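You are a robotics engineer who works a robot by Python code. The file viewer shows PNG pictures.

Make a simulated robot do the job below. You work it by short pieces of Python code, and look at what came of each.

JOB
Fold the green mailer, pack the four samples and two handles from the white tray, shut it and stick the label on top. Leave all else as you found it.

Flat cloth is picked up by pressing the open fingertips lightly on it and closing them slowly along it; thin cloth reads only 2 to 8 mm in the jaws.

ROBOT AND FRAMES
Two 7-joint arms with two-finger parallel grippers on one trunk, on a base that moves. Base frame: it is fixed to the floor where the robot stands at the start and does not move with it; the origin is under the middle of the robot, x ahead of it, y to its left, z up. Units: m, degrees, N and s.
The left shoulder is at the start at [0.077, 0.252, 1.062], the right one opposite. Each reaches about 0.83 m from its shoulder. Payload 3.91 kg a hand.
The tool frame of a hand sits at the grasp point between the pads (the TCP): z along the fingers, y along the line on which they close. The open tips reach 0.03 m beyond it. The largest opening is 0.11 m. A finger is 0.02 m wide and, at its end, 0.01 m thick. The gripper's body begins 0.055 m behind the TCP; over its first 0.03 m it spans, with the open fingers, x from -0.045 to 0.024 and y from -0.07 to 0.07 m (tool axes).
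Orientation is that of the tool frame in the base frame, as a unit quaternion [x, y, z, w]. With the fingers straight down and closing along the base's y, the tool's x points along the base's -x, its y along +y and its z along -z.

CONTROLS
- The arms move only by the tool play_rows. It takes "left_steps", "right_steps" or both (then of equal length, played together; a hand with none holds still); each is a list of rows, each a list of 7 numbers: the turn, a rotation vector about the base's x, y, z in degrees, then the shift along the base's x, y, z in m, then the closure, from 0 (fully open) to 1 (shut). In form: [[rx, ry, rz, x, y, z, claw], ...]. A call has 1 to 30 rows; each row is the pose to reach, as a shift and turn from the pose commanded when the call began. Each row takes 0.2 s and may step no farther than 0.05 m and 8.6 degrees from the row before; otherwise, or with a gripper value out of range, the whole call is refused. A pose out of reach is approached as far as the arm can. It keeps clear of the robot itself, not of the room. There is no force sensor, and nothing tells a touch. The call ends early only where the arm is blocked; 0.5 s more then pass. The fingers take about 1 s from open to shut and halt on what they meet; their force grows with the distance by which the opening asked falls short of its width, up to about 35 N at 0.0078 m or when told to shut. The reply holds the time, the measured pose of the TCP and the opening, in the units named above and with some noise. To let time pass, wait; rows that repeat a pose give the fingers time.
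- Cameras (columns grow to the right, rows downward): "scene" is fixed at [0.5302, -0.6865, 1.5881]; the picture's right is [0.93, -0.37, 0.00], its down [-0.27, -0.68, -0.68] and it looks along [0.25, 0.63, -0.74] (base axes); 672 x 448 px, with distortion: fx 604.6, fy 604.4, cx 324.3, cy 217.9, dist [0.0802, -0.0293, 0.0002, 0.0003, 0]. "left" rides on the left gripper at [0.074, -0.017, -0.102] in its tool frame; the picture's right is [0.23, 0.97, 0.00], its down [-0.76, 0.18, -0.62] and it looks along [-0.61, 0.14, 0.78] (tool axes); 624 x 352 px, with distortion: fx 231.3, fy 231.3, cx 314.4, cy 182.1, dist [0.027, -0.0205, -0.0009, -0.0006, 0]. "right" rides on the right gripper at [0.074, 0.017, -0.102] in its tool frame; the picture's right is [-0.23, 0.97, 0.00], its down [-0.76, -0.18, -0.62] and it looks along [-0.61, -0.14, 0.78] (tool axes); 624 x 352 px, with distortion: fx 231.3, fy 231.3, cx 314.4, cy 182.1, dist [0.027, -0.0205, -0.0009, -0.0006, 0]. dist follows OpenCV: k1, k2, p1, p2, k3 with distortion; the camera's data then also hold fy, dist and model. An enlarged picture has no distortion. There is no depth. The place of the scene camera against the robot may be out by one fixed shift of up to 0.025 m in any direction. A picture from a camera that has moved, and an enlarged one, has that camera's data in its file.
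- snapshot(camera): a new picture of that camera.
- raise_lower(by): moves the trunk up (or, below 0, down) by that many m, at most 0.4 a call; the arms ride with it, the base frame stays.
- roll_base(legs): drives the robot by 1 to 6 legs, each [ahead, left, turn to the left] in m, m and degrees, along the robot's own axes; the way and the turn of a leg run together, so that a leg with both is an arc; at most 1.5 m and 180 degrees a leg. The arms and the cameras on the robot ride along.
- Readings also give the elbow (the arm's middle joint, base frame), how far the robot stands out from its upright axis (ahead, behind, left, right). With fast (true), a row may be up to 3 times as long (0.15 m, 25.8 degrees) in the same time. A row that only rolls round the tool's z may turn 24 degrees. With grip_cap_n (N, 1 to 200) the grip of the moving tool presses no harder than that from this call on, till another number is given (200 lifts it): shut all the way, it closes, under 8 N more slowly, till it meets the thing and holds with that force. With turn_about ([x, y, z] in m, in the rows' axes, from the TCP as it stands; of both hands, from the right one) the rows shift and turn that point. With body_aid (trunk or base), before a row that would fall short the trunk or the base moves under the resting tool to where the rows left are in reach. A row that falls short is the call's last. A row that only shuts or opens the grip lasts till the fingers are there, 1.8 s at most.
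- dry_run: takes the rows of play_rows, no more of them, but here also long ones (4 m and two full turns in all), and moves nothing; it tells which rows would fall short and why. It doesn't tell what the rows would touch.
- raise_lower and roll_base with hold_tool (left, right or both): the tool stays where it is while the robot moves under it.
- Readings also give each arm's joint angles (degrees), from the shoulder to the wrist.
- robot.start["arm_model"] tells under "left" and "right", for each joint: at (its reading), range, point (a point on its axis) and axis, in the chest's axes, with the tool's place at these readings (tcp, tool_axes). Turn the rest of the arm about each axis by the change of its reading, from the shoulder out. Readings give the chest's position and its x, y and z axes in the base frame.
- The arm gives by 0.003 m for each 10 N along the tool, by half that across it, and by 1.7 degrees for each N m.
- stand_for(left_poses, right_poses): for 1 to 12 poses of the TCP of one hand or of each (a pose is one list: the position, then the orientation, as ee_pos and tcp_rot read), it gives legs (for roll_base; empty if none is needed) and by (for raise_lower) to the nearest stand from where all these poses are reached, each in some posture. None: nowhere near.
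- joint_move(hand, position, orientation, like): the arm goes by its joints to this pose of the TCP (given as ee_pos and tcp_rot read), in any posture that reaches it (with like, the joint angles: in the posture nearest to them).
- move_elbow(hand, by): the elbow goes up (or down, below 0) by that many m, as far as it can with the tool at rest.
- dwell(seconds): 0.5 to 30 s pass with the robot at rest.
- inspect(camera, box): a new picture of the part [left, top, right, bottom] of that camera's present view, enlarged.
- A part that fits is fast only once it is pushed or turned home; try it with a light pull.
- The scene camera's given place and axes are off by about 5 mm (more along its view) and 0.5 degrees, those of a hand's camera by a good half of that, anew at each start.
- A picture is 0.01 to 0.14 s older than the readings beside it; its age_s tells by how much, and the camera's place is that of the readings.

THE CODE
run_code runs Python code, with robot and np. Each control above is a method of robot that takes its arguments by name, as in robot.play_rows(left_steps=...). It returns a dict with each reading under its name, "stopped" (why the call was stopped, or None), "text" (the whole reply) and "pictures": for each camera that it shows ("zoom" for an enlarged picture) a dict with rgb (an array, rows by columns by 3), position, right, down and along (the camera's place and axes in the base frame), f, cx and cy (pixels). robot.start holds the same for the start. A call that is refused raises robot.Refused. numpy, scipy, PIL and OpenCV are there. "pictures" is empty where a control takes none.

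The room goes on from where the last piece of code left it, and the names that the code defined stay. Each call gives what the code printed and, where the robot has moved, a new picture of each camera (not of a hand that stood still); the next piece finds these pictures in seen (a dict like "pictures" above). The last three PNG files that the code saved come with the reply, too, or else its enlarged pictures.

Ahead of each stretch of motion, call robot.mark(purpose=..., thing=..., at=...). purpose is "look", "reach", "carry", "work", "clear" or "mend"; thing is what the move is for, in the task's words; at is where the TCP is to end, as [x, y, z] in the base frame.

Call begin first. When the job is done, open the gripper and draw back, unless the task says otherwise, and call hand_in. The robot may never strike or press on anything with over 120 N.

Request:
begin()

```text
The code runs in /workdir/runs/start0.
t: 0.0
left_ee_pos: [0.4447, 0.2418, 1.0194]
left_tcp_rot: [0.001, 1.0, 0.0, 0.001]
left_grip_width: 0.1099
left_joint angles: [122.3, 49.4, -63.1, 114.7, -78.0, 114.3, -112.1]
left_elbow: [0.3144, 0.4869, 1.0734]
right_ee_pos: [0.3458, -0.1166, 1.0702]
right_tcp_rot: [0.0, 1.0, -0.001, -0.001]
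right_grip_width: 0.1098
right_joint angles: [129.6, 28.5, -58.1, 122.6, -63.4, 115.2, -77.9]
right_elbow: [0.3769, -0.389, 1.1176]
trunk travel left (down, up): [-0.325, 0.189]
robot x, y, heading: [0.0003, -0.0007, 0.1]
stands out: [0.493, 0.311, 0.563, 0.462]
chest position: [0.0596, -0.0004, 1.0724]
chest axes: [[0.8457, 0.0, -0.5337], [0.0, 1.0, 0.0], [0.5337, 0.0, 0.8457]]
at 0 s; pictures: scene, right, left
```

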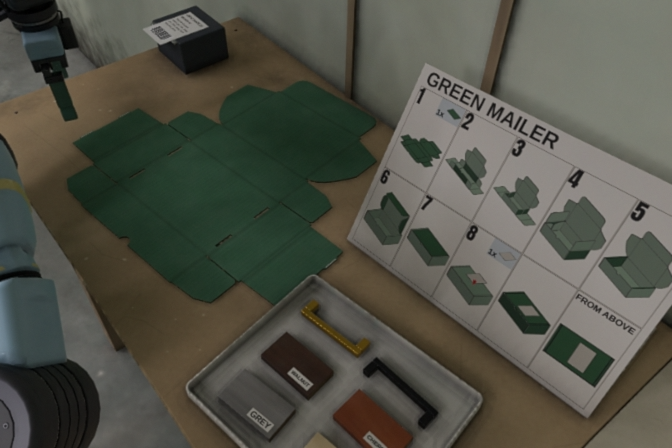

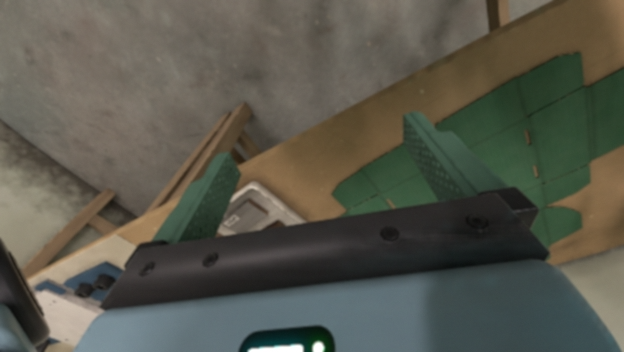

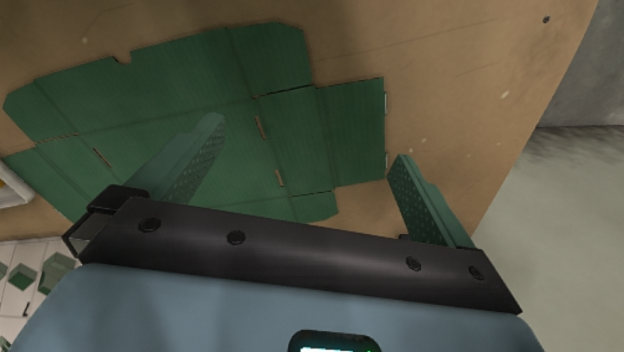

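```python
import json
from PIL import Image
print(robot.start.keys())
print(robot.start['arm_model'])
for k,v in robot.start['pictures'].items():
    print(k,{a:b for a,b in v.items() if a!='rgb'})
def save(p,name,scale=1):
    im=Image.fromarray(np.asarray(p['rgb']).astype(np.uint8))
    if scale!=1: im=im.resize((int(im.width*scale),int(im.height*scale)),Image.LANCZOS)
    im.save(name)
r=robot.inspect(camera='scene',box=[340,50,672,420]); z=r['pictures']['zoom']; print(z['rgb'].shape,{a:b for a,b in z.items() if a!='rgb'}); save(z,'a.png')
r=robot.inspect(camera='scene',box=[50,60,390,320]); z=r['pictures']['zoom']; save(z,'b.png'); zblank=z
r=robot.inspect(camera='scene',box=[170,260,500,448]); z=r['pictures']['zoom']; save(z,'c.png'); ztray=z
```

```text
dict_keys(['stopped', 'text', 't', 'left_ee_pos', 'left_tcp_rot', 'left_grip_width', 'left_joint angles', 'left_elbow', 'right_ee_pos', 'right_tcp_rot', 'right_grip_width', 'right_joint angles', 'right_elbow', 'trunk travel left (down, up)', 'robot x, y, heading', 'stands out', 'chest position', 'chest axes', 'pictures', 'arm_model'])
{'left': {'at': [122.27, 49.41, -63.06, 114.75, -78.03, 114.28, -112.06], 'range': [[-66.0, 170.0], [-23.0, 147.0], [-147.0, 147.0], [2.0, 144.0], [-164.0, 164.0], [-115.0, 115.0], [-172.0, 172.0]], 'point': [[0.02, 0.182, 0.0], [0.02, 0.252, 0.0], [0.0749, 0.3278, 0.0347], [0.213, 0.4873, 0.1379], [0.239, 0.4177, 0.2089], [0.2536, 0.2413, 0.3198], [0.283, 0.2413, 0.2733]], 'axis': [[0.0, -1.0, 0.0], [-0.5339, 0.0, 0.8455], [-0.5501, -0.7594, -0.3474], [0.7669, -0.2947, -0.5701], [-0.0699, 0.8447, -0.5307], [0.7831, 0.376, 0.4953], [-0.5346, 0.0, 0.8451]], 'slides': [False, False, False, False, False, False, False], 'tcp': [0.3552, 0.2413, 0.1592], 'tool_axes': [[-0.8451, -0.0005, -0.5346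], [-0.0005, 1.0, -0.0002], [0.5346, 0.0, -0.8451]]}, 'right': {'at': [129.62, 28.48, -58.07, 122.63, -63.4, 115.16, -77.94], 'range': [[-66.0, 170.0], [-23.0, 147.0], [-147.0, 147.0], [2.0, 144.0], [-164.0, 164.0], [-115.0, 115.0], [-172.0, 172.0]], 'point': [[0.02, -0.182, 0.0], [0.02, -0.252, 0.0], [0.0876, -0.2996, 0.056], [0.2445, -0.3883, 0.2065], [0.2232, -0.3013, 0.2568], [0.1425, -0.1163, 0.3108], [0.1719, -0.1164, 0.2643]], 'axis': [[0.0, -1.0, 0.0], [0.6378, 0.0, -0.7702], [0.677, -0.4769, 0.5606], [-0.7355, -0.4649, 0.4928], [-0.3866, 0.8854, 0.2583], [-0.8269, -0.2087, -0.5223], [0.5341, -0.0004, -0.8454]], 'slides': [False, False, False, False, False, False, False], 'tcp': [0.244, -0.1164, 0.1502], 'tool_axes': [[-0.8454, 0.0003, -0.5341], [0.0005, 1.0, -0.0002], [0.5341, -0.0004, -0.8454]]}}
scene {'position': array([ 0.5302, -0.6865,  1.5881]), 'right': array([ 0.9298, -0.368 ,  0.    ]), 'down': array([-0.271 , -0.6846, -0.6767]), 'along': array([ 0.249 ,  0.6292, -0.7363]), 'f': 604.6, 'cx': 324.3, 'cy': 217.9, 'fy': 604.4, 'dist': array([ 0.0802, -0.0293,  0.0002,  0.0003,  0.    ]), 'model': 'radial', 'age_s': 0.091}
right {'position': array([ 0.2736, -0.1   ,  1.1717]), 'right': array([ 2.277e-01,  9.738e-01, -2.000e-04]), 'down': array([ 0.7612, -0.1779,  0.6237]), 'along': array([ 0.6072, -0.1422, -0.7817]), 'f': 231.3, 'cx': 314.4, 'cy': 182.1, 'fy': 231.3, 'dist': array([ 0.027 , -0.0205, -0.0009, -0.0006,  0.    ]), 'model': 'radial', 'age_s': 0.038}
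left {'position': array([0.3716, 0.2244, 1.1202]), 'right': array([-2.283e-01,  9.736e-01,  3.000e-04]), 'down': array([0.7612, 0.1784, 0.6234]), 'along': array([ 0.6069,  0.1425, -0.7819]), 'f': 231.3, 'cx': 314.4, 'cy': 182.1, 'fy': 231.3, 'dist': array([ 0.027 , -0.0205, -0.0009, -0.0006,  0.    ]), 'model': 'radial', 'age_s': 0.027}
(448, 672, 3) {'position': array([ 0.5302, -0.6865,  1.5881]), 'right': array([ 0.9298, -0.368 ,  0.    ]), 'down': array([-0.271 , -0.6846, -0.6767]), 'along': array([ 0.249 ,  0.6292, -0.7363]), 'f': 737.2, 'cx': 253.3, 'cy': 203.5, 'age_s': 0.091}
at 0 s; pictures: a.png, b.png, c.png
```

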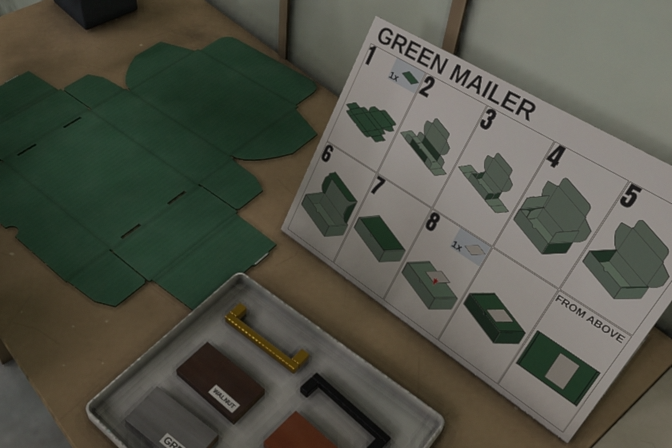

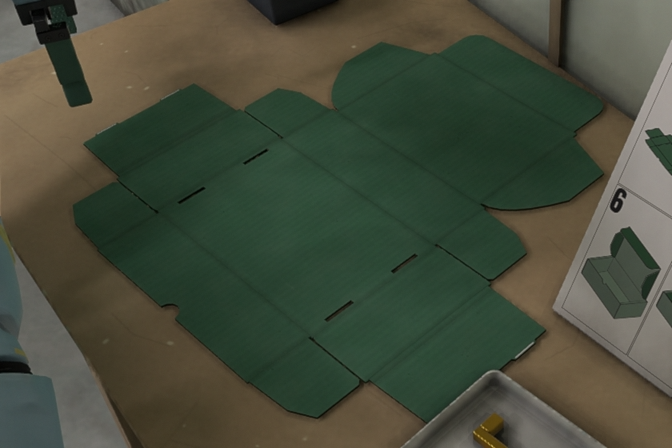

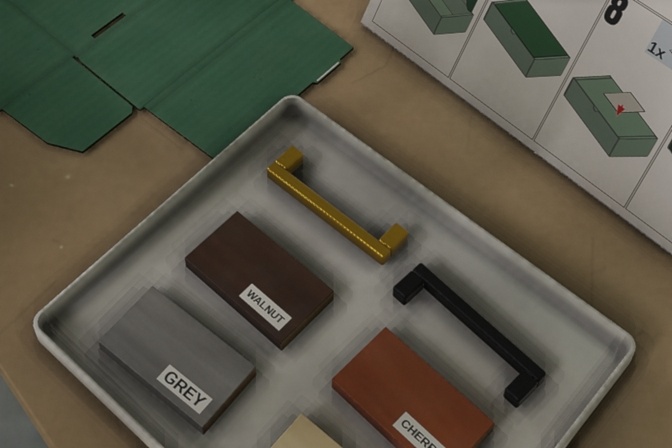

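```python
r=robot.inspect(camera='scene',box=[385,90,545,235]); z=r['pictures']['zoom']; save(z,'a.png',1.5)
r=robot.inspect(camera='scene',box=[520,160,672,310]); z=r['pictures']['zoom']; save(z,'b.png',1.5)
r=robot.inspect(camera='scene',box=[355,170,525,330]); z=r['pictures']['zoom']; save(z,'c.png',1.5)
```

```text
at 0 s; pictures: a.png, b.png, c.png
```

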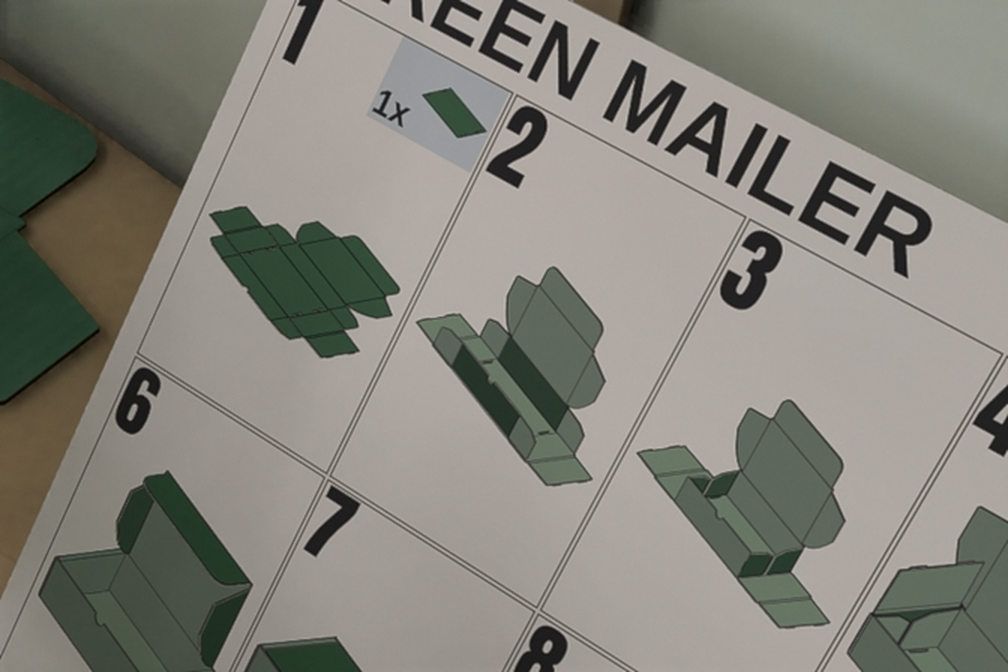

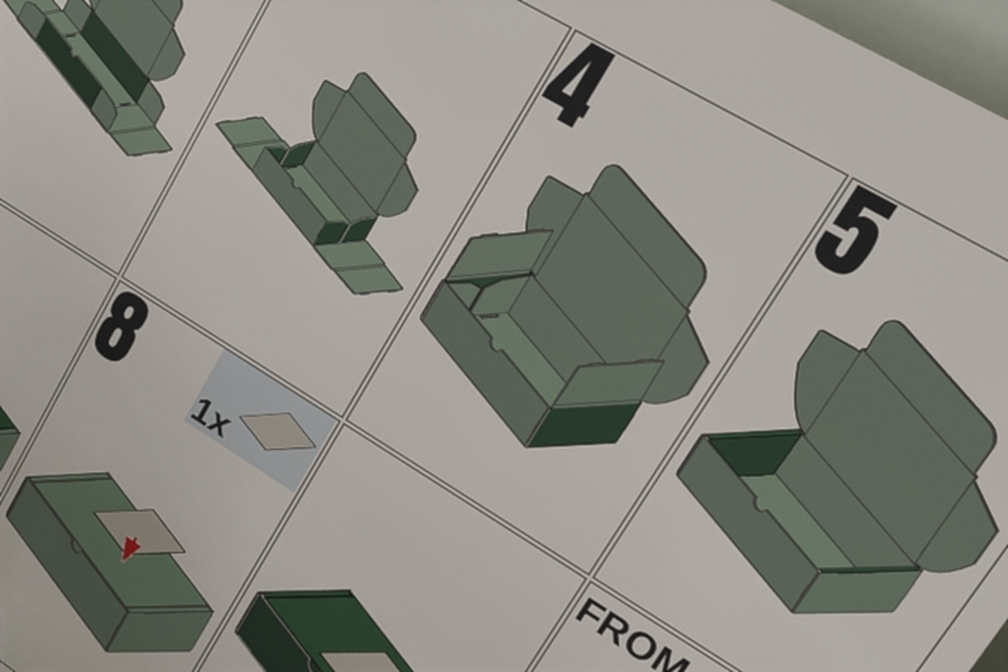

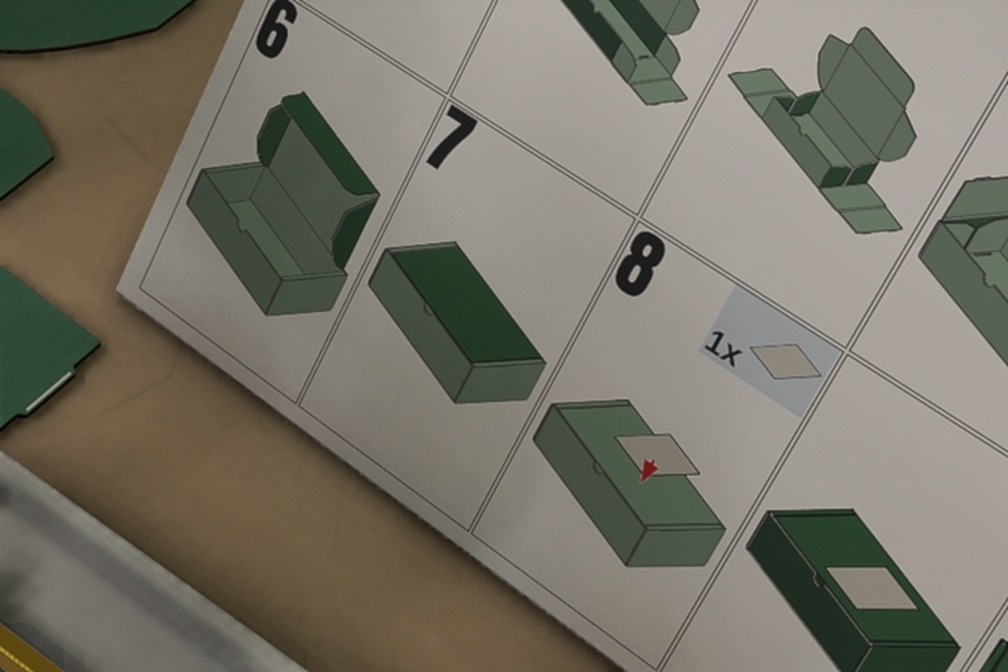

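```python
import cv2
from scipy.spatial.transform import Rotation as R
np.set_printoptions(precision=4,suppress=True,linewidth=160)
def ray(p,u,v):
    f=p['f']; fy=p.get('fy',f)
    if 'dist' in p and p['dist'] is not None:
        K=np.array([[f,0,p['cx']],[0,fy,p['cy']],[0,0,1]])
        xy=cv2.undistortPoints(np.array([[[u,v]]],float),K,np.array(p['dist'],float))[0,0]
    else: xy=np.array([(u-p['cx'])/f,(v-p['cy'])/fy])
    d=np.array(p['right'])*xy[0]+np.array(p['down'])*xy[1]+np.array(p['along'])
    return np.array(p['position'],float),d/np.linalg.norm(d)
def onz(p,u,v,z):
    o,d=ray(p,u,v); return o+d*(z-o[2])/d[2]
def proj(p,X):
    X=np.atleast_2d(np.array(X,float))-np.array(p['position'])
    c=np.stack([X@np.array(p['right']),X@np.array(p['down']),X@np.array(p['along'])],1)
    f=p['f']; fy=p.get('fy',f)
    K=np.array([[f,0,p['cx']],[0,fy,p['cy']],[0,0,1]])
    dist=np.array(p['dist'],float) if p.get('dist') is not None else np.zeros(5)
    uv,_=cv2.projectPoints(c,np.zeros(3),np.zeros(3),K,dist)
    return uv[:,0]
def tri(*obs):
    A=np.zeros((3,3));b=np.zeros(3);rs=[]
    for p,u,v in obs:
        o,d=ray(p,u,v); M=np.eye(3)-np.outer(d,d); A+=M;b+=M@o; rs.append((o,d))
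    X=np.linalg.solve(A,b)
    return X,[float(np.linalg.norm(np.cross(X-o,d))) for o,d in rs]
S0=robot.start['pictures']
zl=robot.inspect(camera='left',box=[150,0,420,240])['pictures']['zoom']; save(zl,'a.png',1.5)
zl2=robot.inspect(camera='left',box=[0,0,270,240])['pictures']['zoom']; save(zl2,'b.png',1.5)
zr=robot.inspect(camera='right',box=[320,20,624,260])['pictures']['zoom']; save(zr,'c.png',1.5)
print(zl['rgb'].shape)
```

```text
(350, 624, 3)
at 0 s; pictures: a.png, b.png, c.png
```

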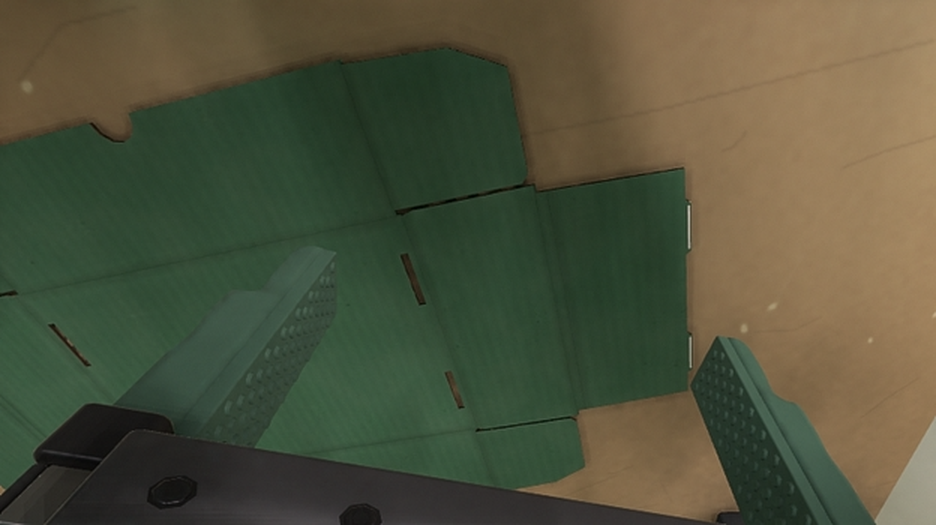

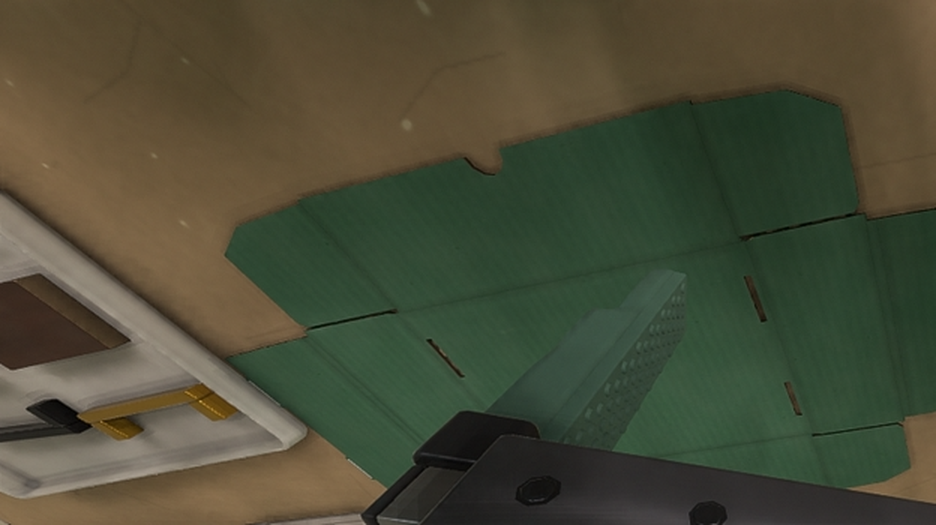

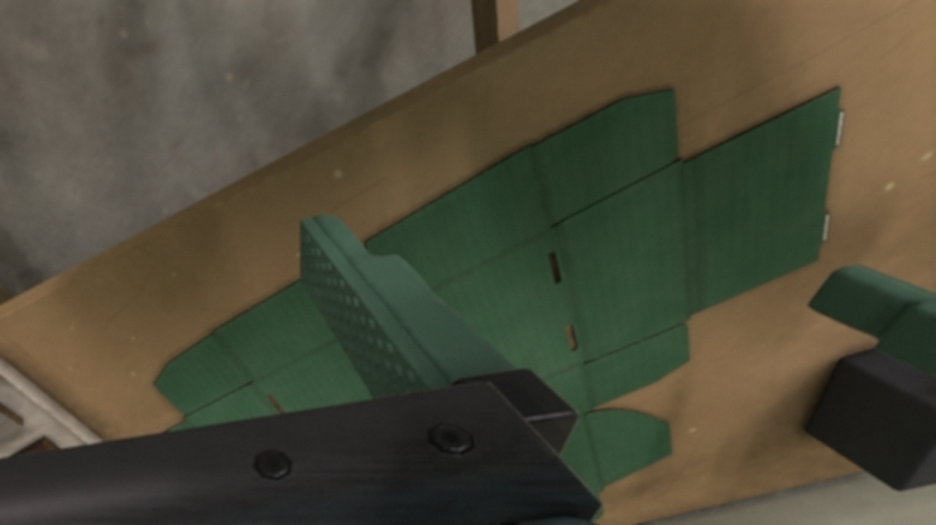

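```python
s=1.5
pts={
'L inner wall front corner':[(zblank,84,144),(zl,684/s,168/s),(zr,839/s,87/s)],
'L inner wall back corner':[(zblank,194,84),(zl,688/s,390/s),(zr,818/s,260/s)],
'L slot front, front end':[(zblank,180,202),(zl,404/s,254/s),(zr,552/s,253/s)],
'L slot front, back end':[(zblank,204,188),(zl,423/s,304/s),(zr,558/s,282/s)],
'L slot back, front end':[(zblank,245,163),(zl,449/s,372/s),(zr,569/s,325/s)],
'L slot back, back end':[(zblank,267,150),(zl,462/s,408/s),(zr,574/s,350/s)],
'FL base':[(zblank,158,212),(zl,397/s,213/s),(zr,553/s,226/s)],
'BL base':[(zblank,282,138),(zl,477/s,431/s),(zr,584/s,362/s)],
'FR base':[(zblank,310,338),(zl2,396/s,311/s),(zr,252/s,382/s)],
'R front ear corner':[(zblank,319,417),(zl2,225/s,255/s),(zr,154/s,383/s)],
}
for k,o in pts.items():
    print(k,tri(*o)[0],np.round(tri(*o)[1],4),'| L-R',tri(*o[1:])[0],np.round(tri(*o[1:])[1],4),'| S-L',tri(*o[:2])[0])
```

```text
L inner wall front corner [0.421  0.3152 0.8378] [0.0083 0.0036 0.0049] | L-R [0.4234 0.3168 0.8414] [0.0005 0.0005] | S-L [0.4199 0.3186 0.8299]
L inner wall back corner [0.5512 0.3723 0.8439] [0.0084 0.0049 0.0038] | L-R [0.5552 0.3772 0.8442] [0.0003 0.0003] | S-L [0.5514 0.3746 0.8393]
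L slot front, front end [0.5021 0.1786 0.8396] [0.006  0.0016 0.0046] | L-R [0.5027 0.1801 0.8435] [0.0012 0.0012] | S-L [0.5017 0.1782 0.8355]
L slot front, back end [0.5303 0.1917 0.8397] [0.0072 0.003  0.0044] | L-R [0.5322 0.1937 0.8424] [0.0008 0.0008] | S-L [0.5299 0.1916 0.836 ]
L slot back, front end [0.5776 0.214  0.8403] [0.0064 0.0026 0.004 ] | L-R [0.579  0.2158 0.8429] [0.0008 0.0008] | S-L [0.5775 0.214  0.837 ]
L slot back, back end [0.6051 0.226  0.8418] [0.0076 0.0036 0.0045] | L-R [0.6085 0.2288 0.843 ] [0.0012 0.0012] | S-L [0.6048 0.2266 0.8382]
FL base [0.4792 0.1729 0.8389] [0.0065 0.0021 0.0047] | L-R [0.4803 0.1746 0.8428] [0.0009 0.0009] | S-L [0.4785 0.1724 0.8347]
BL base [0.6243 0.2404 0.8411] [0.0071 0.0036 0.0036] | L-R [0.6268 0.2428 0.8429] [0.0003 0.0003] | S-L [0.6244 0.2406 0.8382]
FR base [ 0.5826 -0.0487  0.8386] [0.0051 0.0003 0.005 ] | L-R [ 0.5817 -0.0458  0.8427] [0.0019 0.0019] | S-L [ 0.5818 -0.0508  0.8361]
R front ear corner [ 0.5663 -0.1377  0.837 ] [0.0031 0.0017 0.0043] | L-R [ 0.5634 -0.1338  0.8421] [0.0015 0.0015] | S-L [ 0.5657 -0.1405  0.8357]
at 0 s; pictures: none, as the robot has not moved
```

```python
from scipy.optimize import least_squares
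X=[tri(*o[1:])[0] for o in pts.values()]
uv=[o[0][1:] for o in pts.values()]
def adj(p,par):
    q=dict(p); Rm=R.from_rotvec(par[3:6]).as_matrix()
    q['position']=np.array(p['position'])+par[:3]
    for k in('right','down','along'): q[k]=Rm@np.array(p[k])
    return q
def res(par):
    q=adj(zblank,par)
    return np.r_[(proj(q,X)-np.array(uv)).ravel()/2.0,par[:3]/0.015,par[3:]/np.radians(0.4)]
sol=least_squares(res,np.zeros(6)); SP=sol.x; print(SP[:3],np.degrees(SP[3:]),sol.fun)
def sc(p): return adj(p,SP)
def ortho(p,z,x0,x1,y0,y1,res=0.001):
    xs=np.arange(x1,x0,-res); ys=np.arange(y1,y0,-res)
    XX,YY=np.meshgrid(xs,ys,indexing='ij')
    P=np.stack([XX.ravel(),YY.ravel(),np.full(XX.size,z)],1)
    uv=proj(p,P).reshape(len(xs),len(ys),2).astype(np.float32)
    return cv2.remap(np.asarray(p['rgb']).astype(np.uint8),uv[...,0],uv[...,1],cv2.INTER_CUBIC)
im=ortho(sc(S0['scene']),0.843,0.25,1.1,-0.55,0.7)
for x in np.arange(0.3,1.1,0.1):
    r_=int((1.1-x)*1000); cv2.line(im,(0,r_),(im.shape[1],r_),(255,255,0),1); cv2.putText(im,'%.1f'%x,(2,r_-2),0,0.5,(255,255,0))
for y in np.arange(-0.5,0.7,0.1):
    c=int((0.7-y)*1000); cv2.line(im,(c,0),(c,im.shape[0]),(255,255,0),1); cv2.putText(im,'%.1f'%y,(c+2,12),0,0.5,(255,255,0))
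Image.fromarray(im).save('a.png')
zlab=robot.inspect(camera='scene',box=[130,0,245,80])['pictures']['zoom']; save(zlab,'b.png',1.5)
```

```text
[-0.0071  0.0065  0.003 ] [ 0.1417 -0.0167 -0.7764] [ 0.2985 -0.023  -0.0191 -0.5975 -0.3986  0.4459  0.7071  0.0087 -0.1243  0.2611  0.9369 -0.3836  0.1772  0.2833  0.1438 -0.2436  0.0944 -0.1807 -1.529
  0.2633 -0.4724  0.4322  0.2009  0.3542 -0.0416 -1.9411]
at 0 s; pictures: a.png, b.png
```

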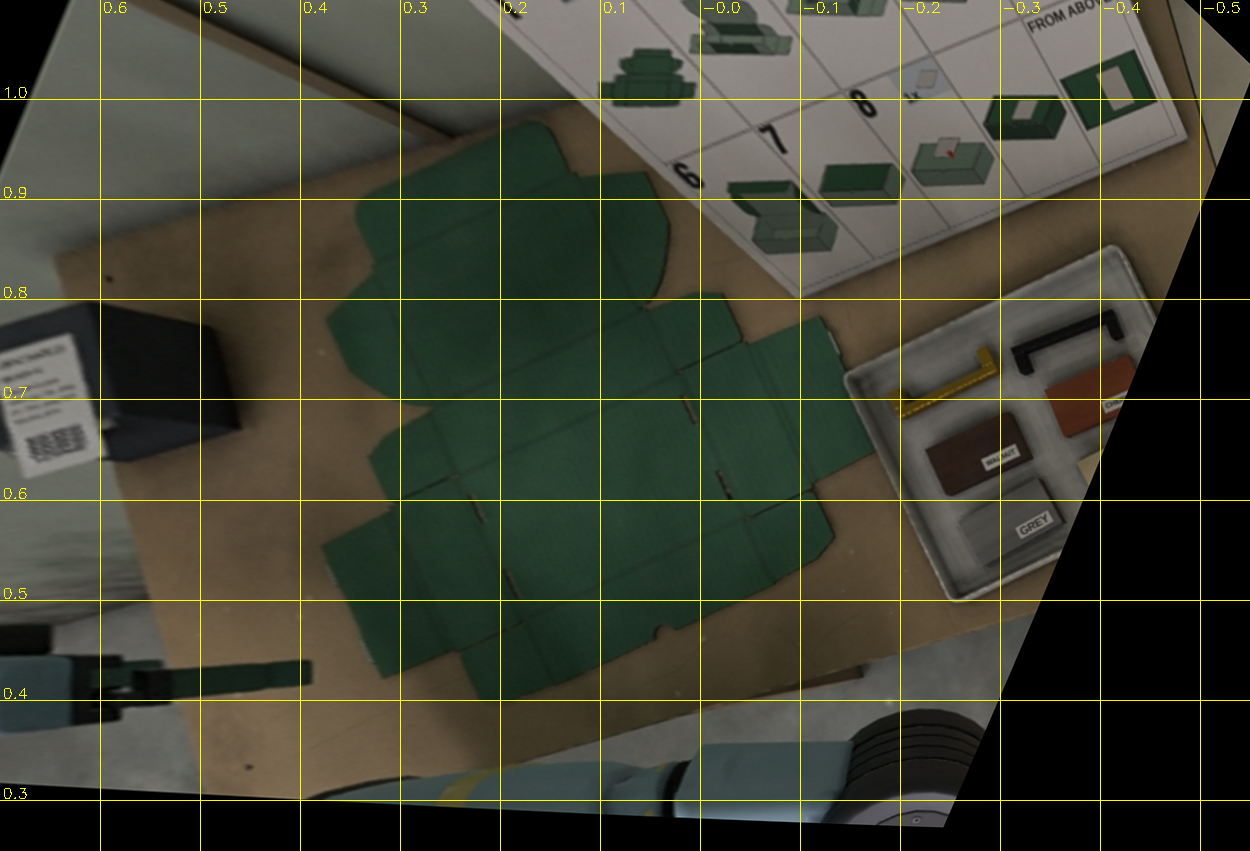

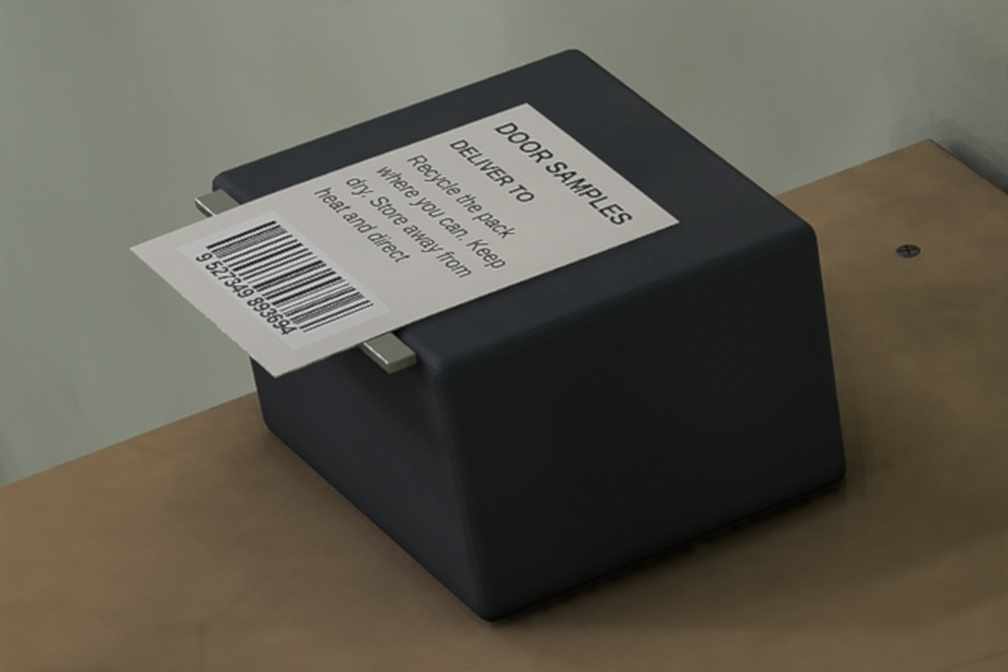

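```python
def frame(c,ang):
    a=np.radians(ang); T=np.eye(4); T[:3,:3]=R.from_euler('z',a).as_matrix(); T[:3,3]=c; return T
def orthoT(p,T,z,u0,u1,v0,v1,res=0.0005):
    xs=np.arange(u1,u0,-res); ys=np.arange(v1,v0,-res)
    XX,YY=np.meshgrid(xs,ys,indexing='ij')
    P=np.stack([XX.ravel(),YY.ravel(),np.full(XX.size,z)],1)@T[:3,:3].T+T[:3,3]
    uv=proj(p,P).reshape(len(xs),len(ys),2).astype(np.float32)
    img=np.asarray(p['rgb']).astype(np.uint8)
    m=(uv[...,0]>1)&(uv[...,0]<img.shape[1]-2)&(uv[...,1]>1)&(uv[...,1]<img.shape[0]-2)
    return cv2.remap(img,uv[...,0],uv[...,1],cv2.INTER_CUBIC),m
def ticks(im,u0,u1,v0,v1,res,step=0.05,full=False):
    for x in np.arange(np.ceil(u0/step)*step,u1,step):
        r_=int(round((u1-x)/res)); cv2.line(im,(0,r_),(im.shape[1] if full else 25,r_),(255,255,0),1); cv2.putText(im,'%d'%round(x*1000),(27,r_+4),0,0.4,(255,255,0))
    for y in np.arange(np.ceil(v0/step)*step,v1,step):
        c=int(round((v1-y)/res)); cv2.line(im,(c,0),(c,im.shape[0] if full else 25),(255,255,0),1); cv2.putText(im,'%d'%round(y*1000),(c-10,38),0,0.4,(255,255,0))
    return im
FL=np.array([0.4803,0.1746]);BL=np.array([0.6268,0.2428]);FR=np.array([0.5817,-0.0475])
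print(np.degrees(np.arctan2(*(BL-FL)[::-1])),np.degrees(np.arctan2(*(FL-FR)[::-1]))-90,np.linalg.norm(BL-FL),np.linalg.norm(FL-FR),(BL+FR)/2)
T0=frame([*(BL+FR)/2,0.840],24.7)
tiles=[]
for x0 in (55,160,265):
    for y0 in (70,145,220):
        tiles.append(robot.inspect(camera='scene',box=[x0,y0,x0+130,y0+87])['pictures']['zoom'])
acc=None
for t in tiles:
    a,m=orthoT(sc(t),T0,0.003,-0.2,0.42,-0.32,0.32)
    if acc is None: acc=np.zeros_like(a)
    acc[m]=a[m]
acc=np.clip(acc.astype(float)*2,0,255).astype(np.uint8)
Image.fromarray(ticks(acc,-0.2,0.42,-0.32,0.32,0.0005)).save('a.png')
```

```text
24.963344034354087 24.539120727821157 0.16159668932252294 0.24415234997845098 [0.6042 0.0976]
at 0 s; pictures: a.png
```

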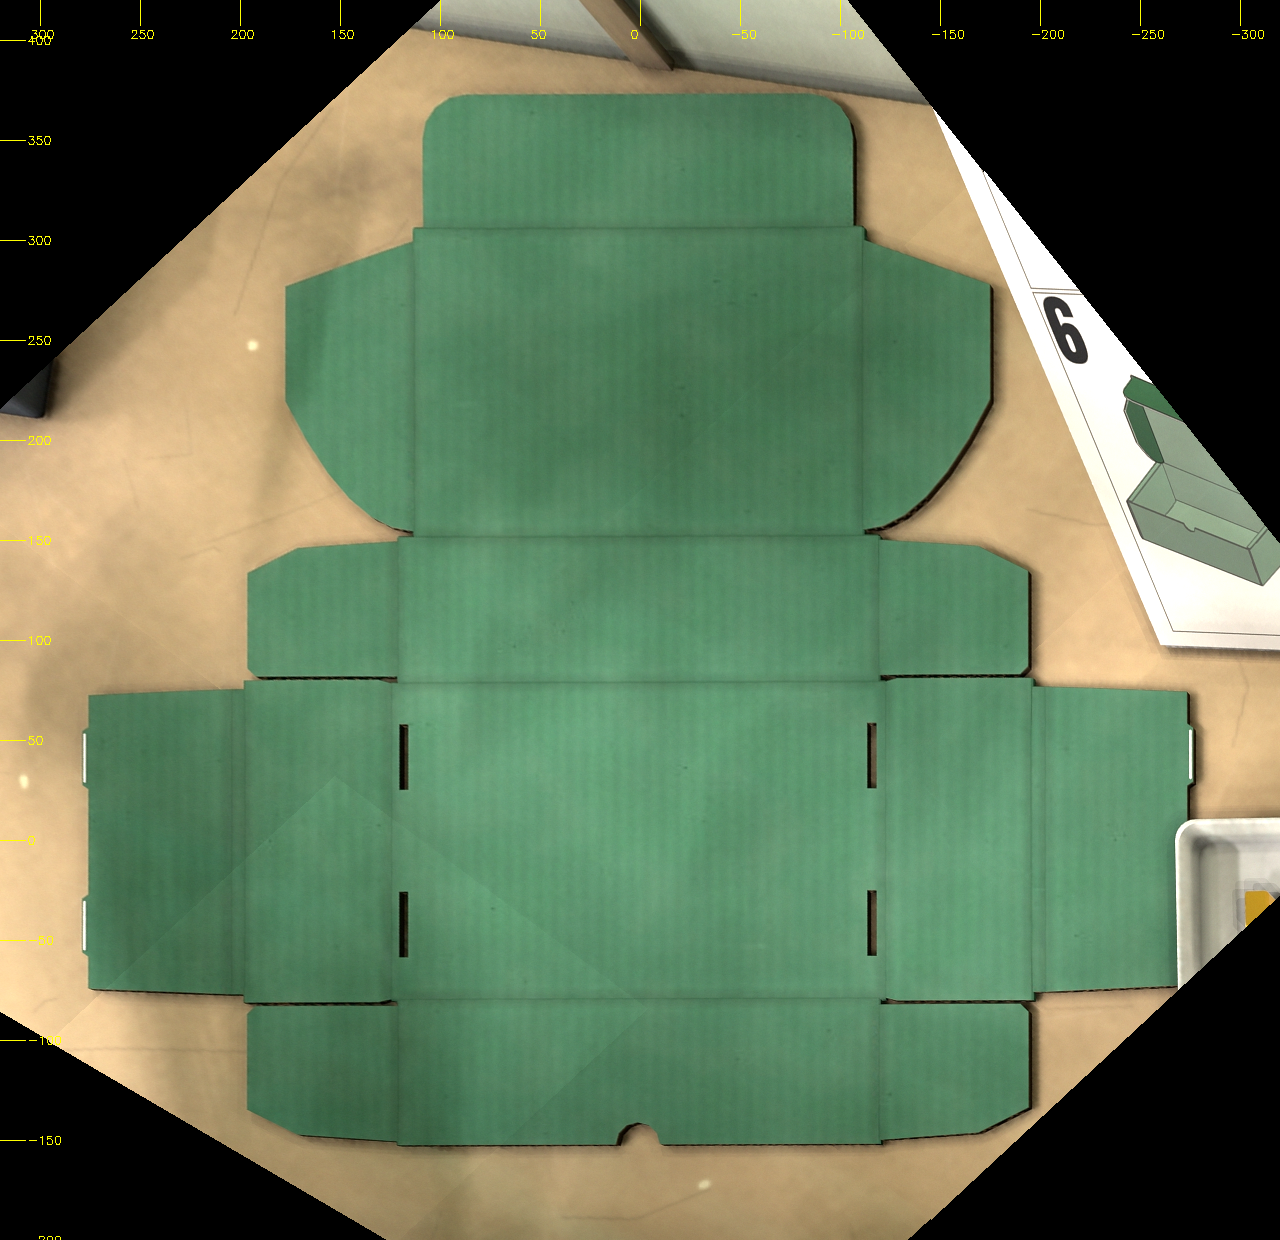

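```python
def zoom(cam,box,name=None,scale=1.5,gain=1.0):
    z=robot.inspect(camera=cam,box=[int(round(b)) for b in box])['pictures']['zoom']
    if name:
        im=np.clip(np.asarray(z['rgb']).astype(float)*gain,0,255).astype(np.uint8)
        im=Image.fromarray(im); im.resize((int(im.width*scale),int(im.height*scale)),Image.LANCZOS).save(name)
    return z
z1=zoom('scene',[160,240,265,310],'a.png',2,1.8)
z2=zoom('scene',[285,140,390,210],'b.png',2,1.8)
z3=zoom('scene',[60,175,165,260],'c.png',2,1.8)
```

```text
at 0 s; pictures: a.png, b.png, c.png
```

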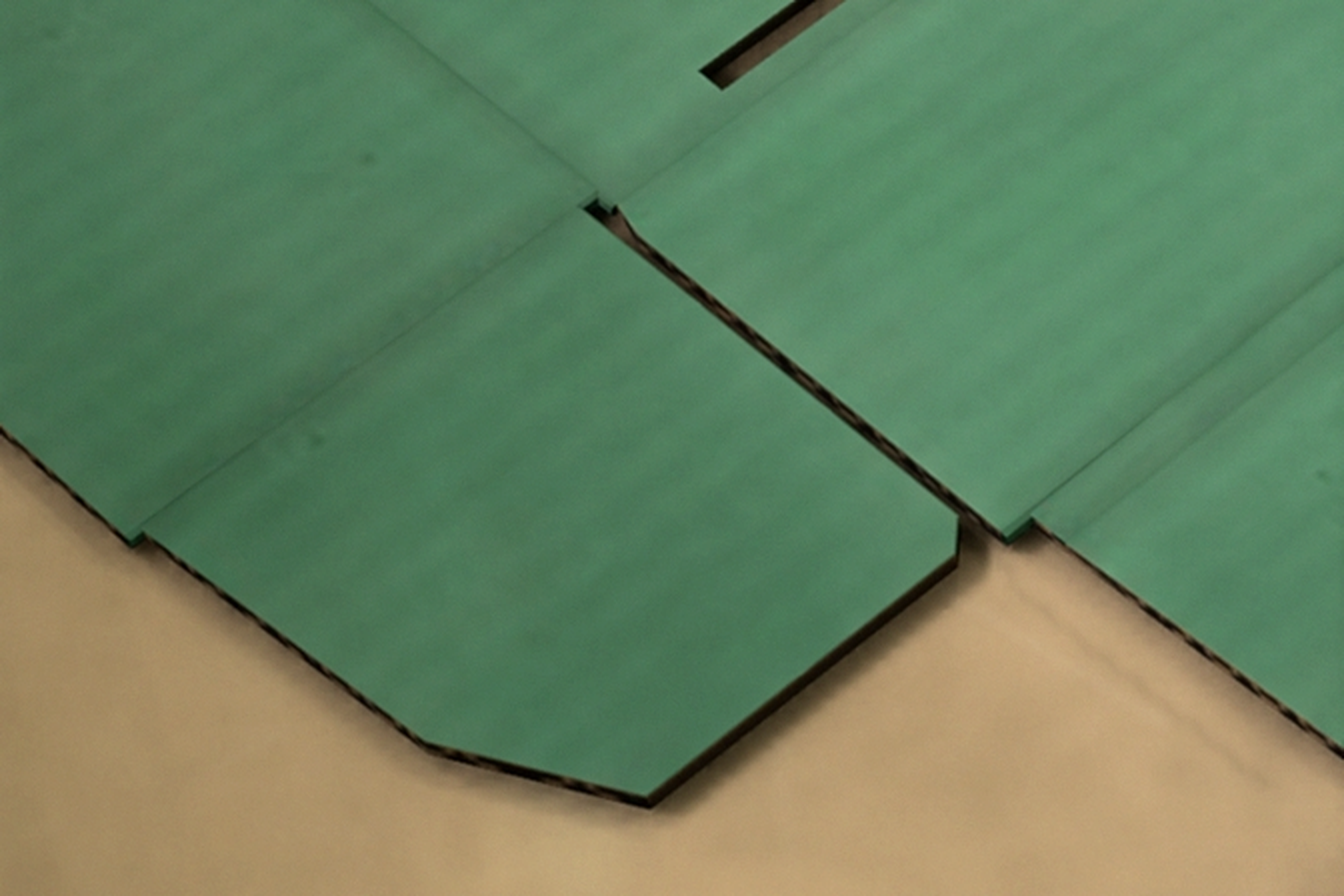

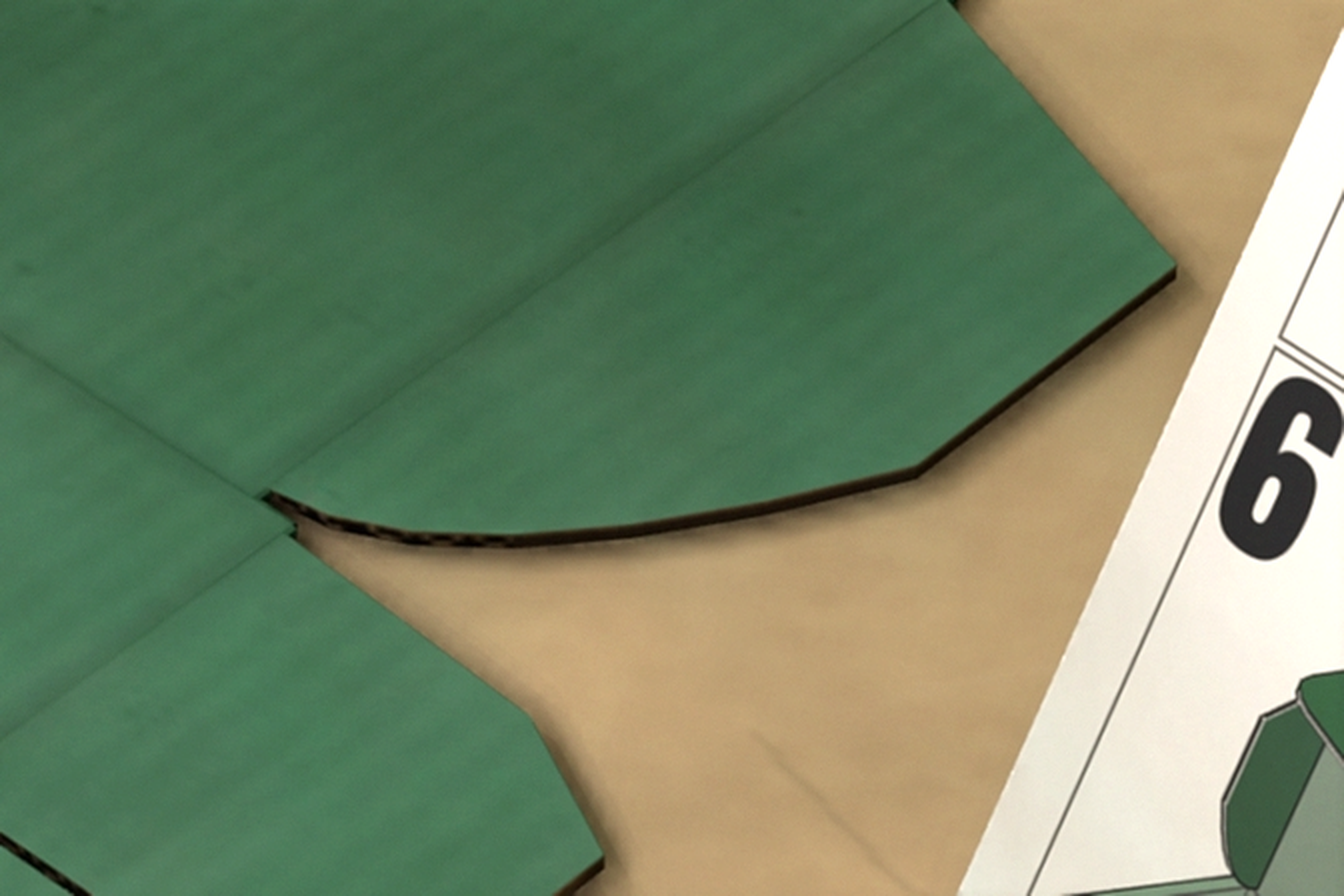

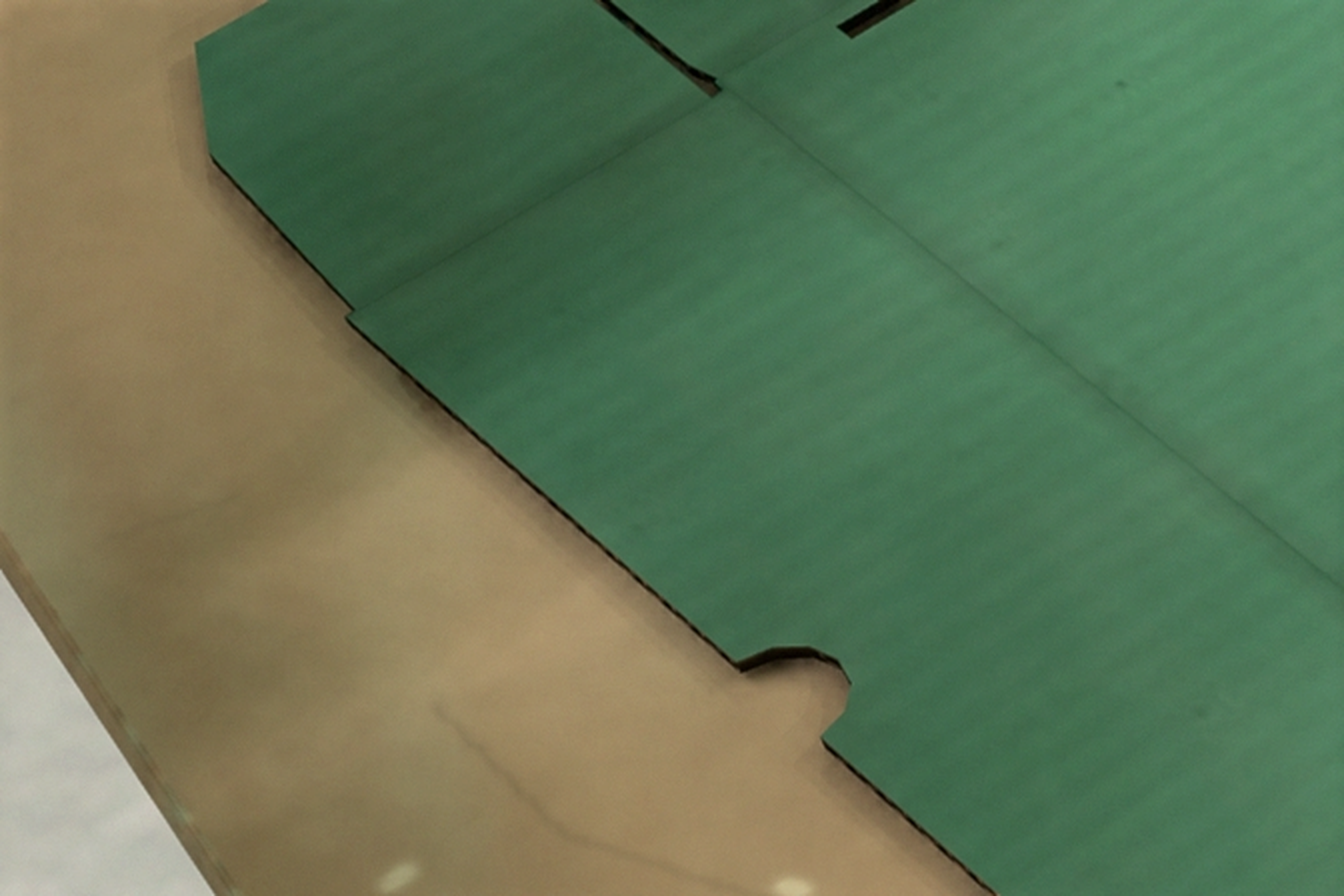

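```python
z1=zoom('scene',[0,0,150,130],'a.png',1.6,1.8)
z2=zoom('left',[360,135,500,265],'b.png',1.6,1.3)
z3=zoom('right',[0,60,330,330],'c.png',2,1.2)
SS=sc(S0['scene'])
print('table edge',[onz(SS,*p,0.84) for p in [(42,218),(100,300),(160,395),(195,447)]])
print('table edge R',[onz(S0['right'],*p,0.84) for p in [(552,0),(400,85),(240,163),(100,238),(30,278)]])
print('left edge',[onz(S0['left'],*p,0.84) for p in [(598,0),(535,130),(470,245)]])
print('leg',onz(SS,118,350,0), [onz(S0['right'],*p,0.0) for p in [(245,105),(108,193),(228,116)]])
print('label',[onz(sc(zlab),u/1.5,v/1.5,0.84) for u,v in [(268,425),(488,620),(845,475)]])
```

```text
table edge [array([0.3517, 0.1407, 0.84  ]), array([ 0.4147, -0.065 ,  0.84  ]), array([ 0.4652, -0.2499,  0.84  ]), array([ 0.4911, -0.335 ,  0.84  ])]
table edge R [array([0.3353, 0.1633, 0.84  ]), array([ 0.3926, -0.0076,  0.84  ]), array([ 0.4614, -0.2751,  0.84  ]), array([ 0.5788, -0.6671,  0.84  ]), array([ 0.6863, -1.0156,  0.84  ])]
left edge [array([0.3031, 0.4951, 0.84  ]), array([0.4388, 0.5366, 0.84  ]), array([0.6733, 0.6089, 0.84  ])]
leg [0.3162 0.4204 0.    ] [array([ 0.614 , -0.5431,  0.    ]), array([ 0.9625, -1.6752,  0.    ]), array([ 0.6483, -0.6539,  0.    ])]
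label [array([0.6393, 0.5741, 0.84  ]), array([0.672 , 0.4626, 0.84  ]), array([0.775 , 0.4921, 0.84  ])]
at 0 s; pictures: a.png, b.png, c.png
```

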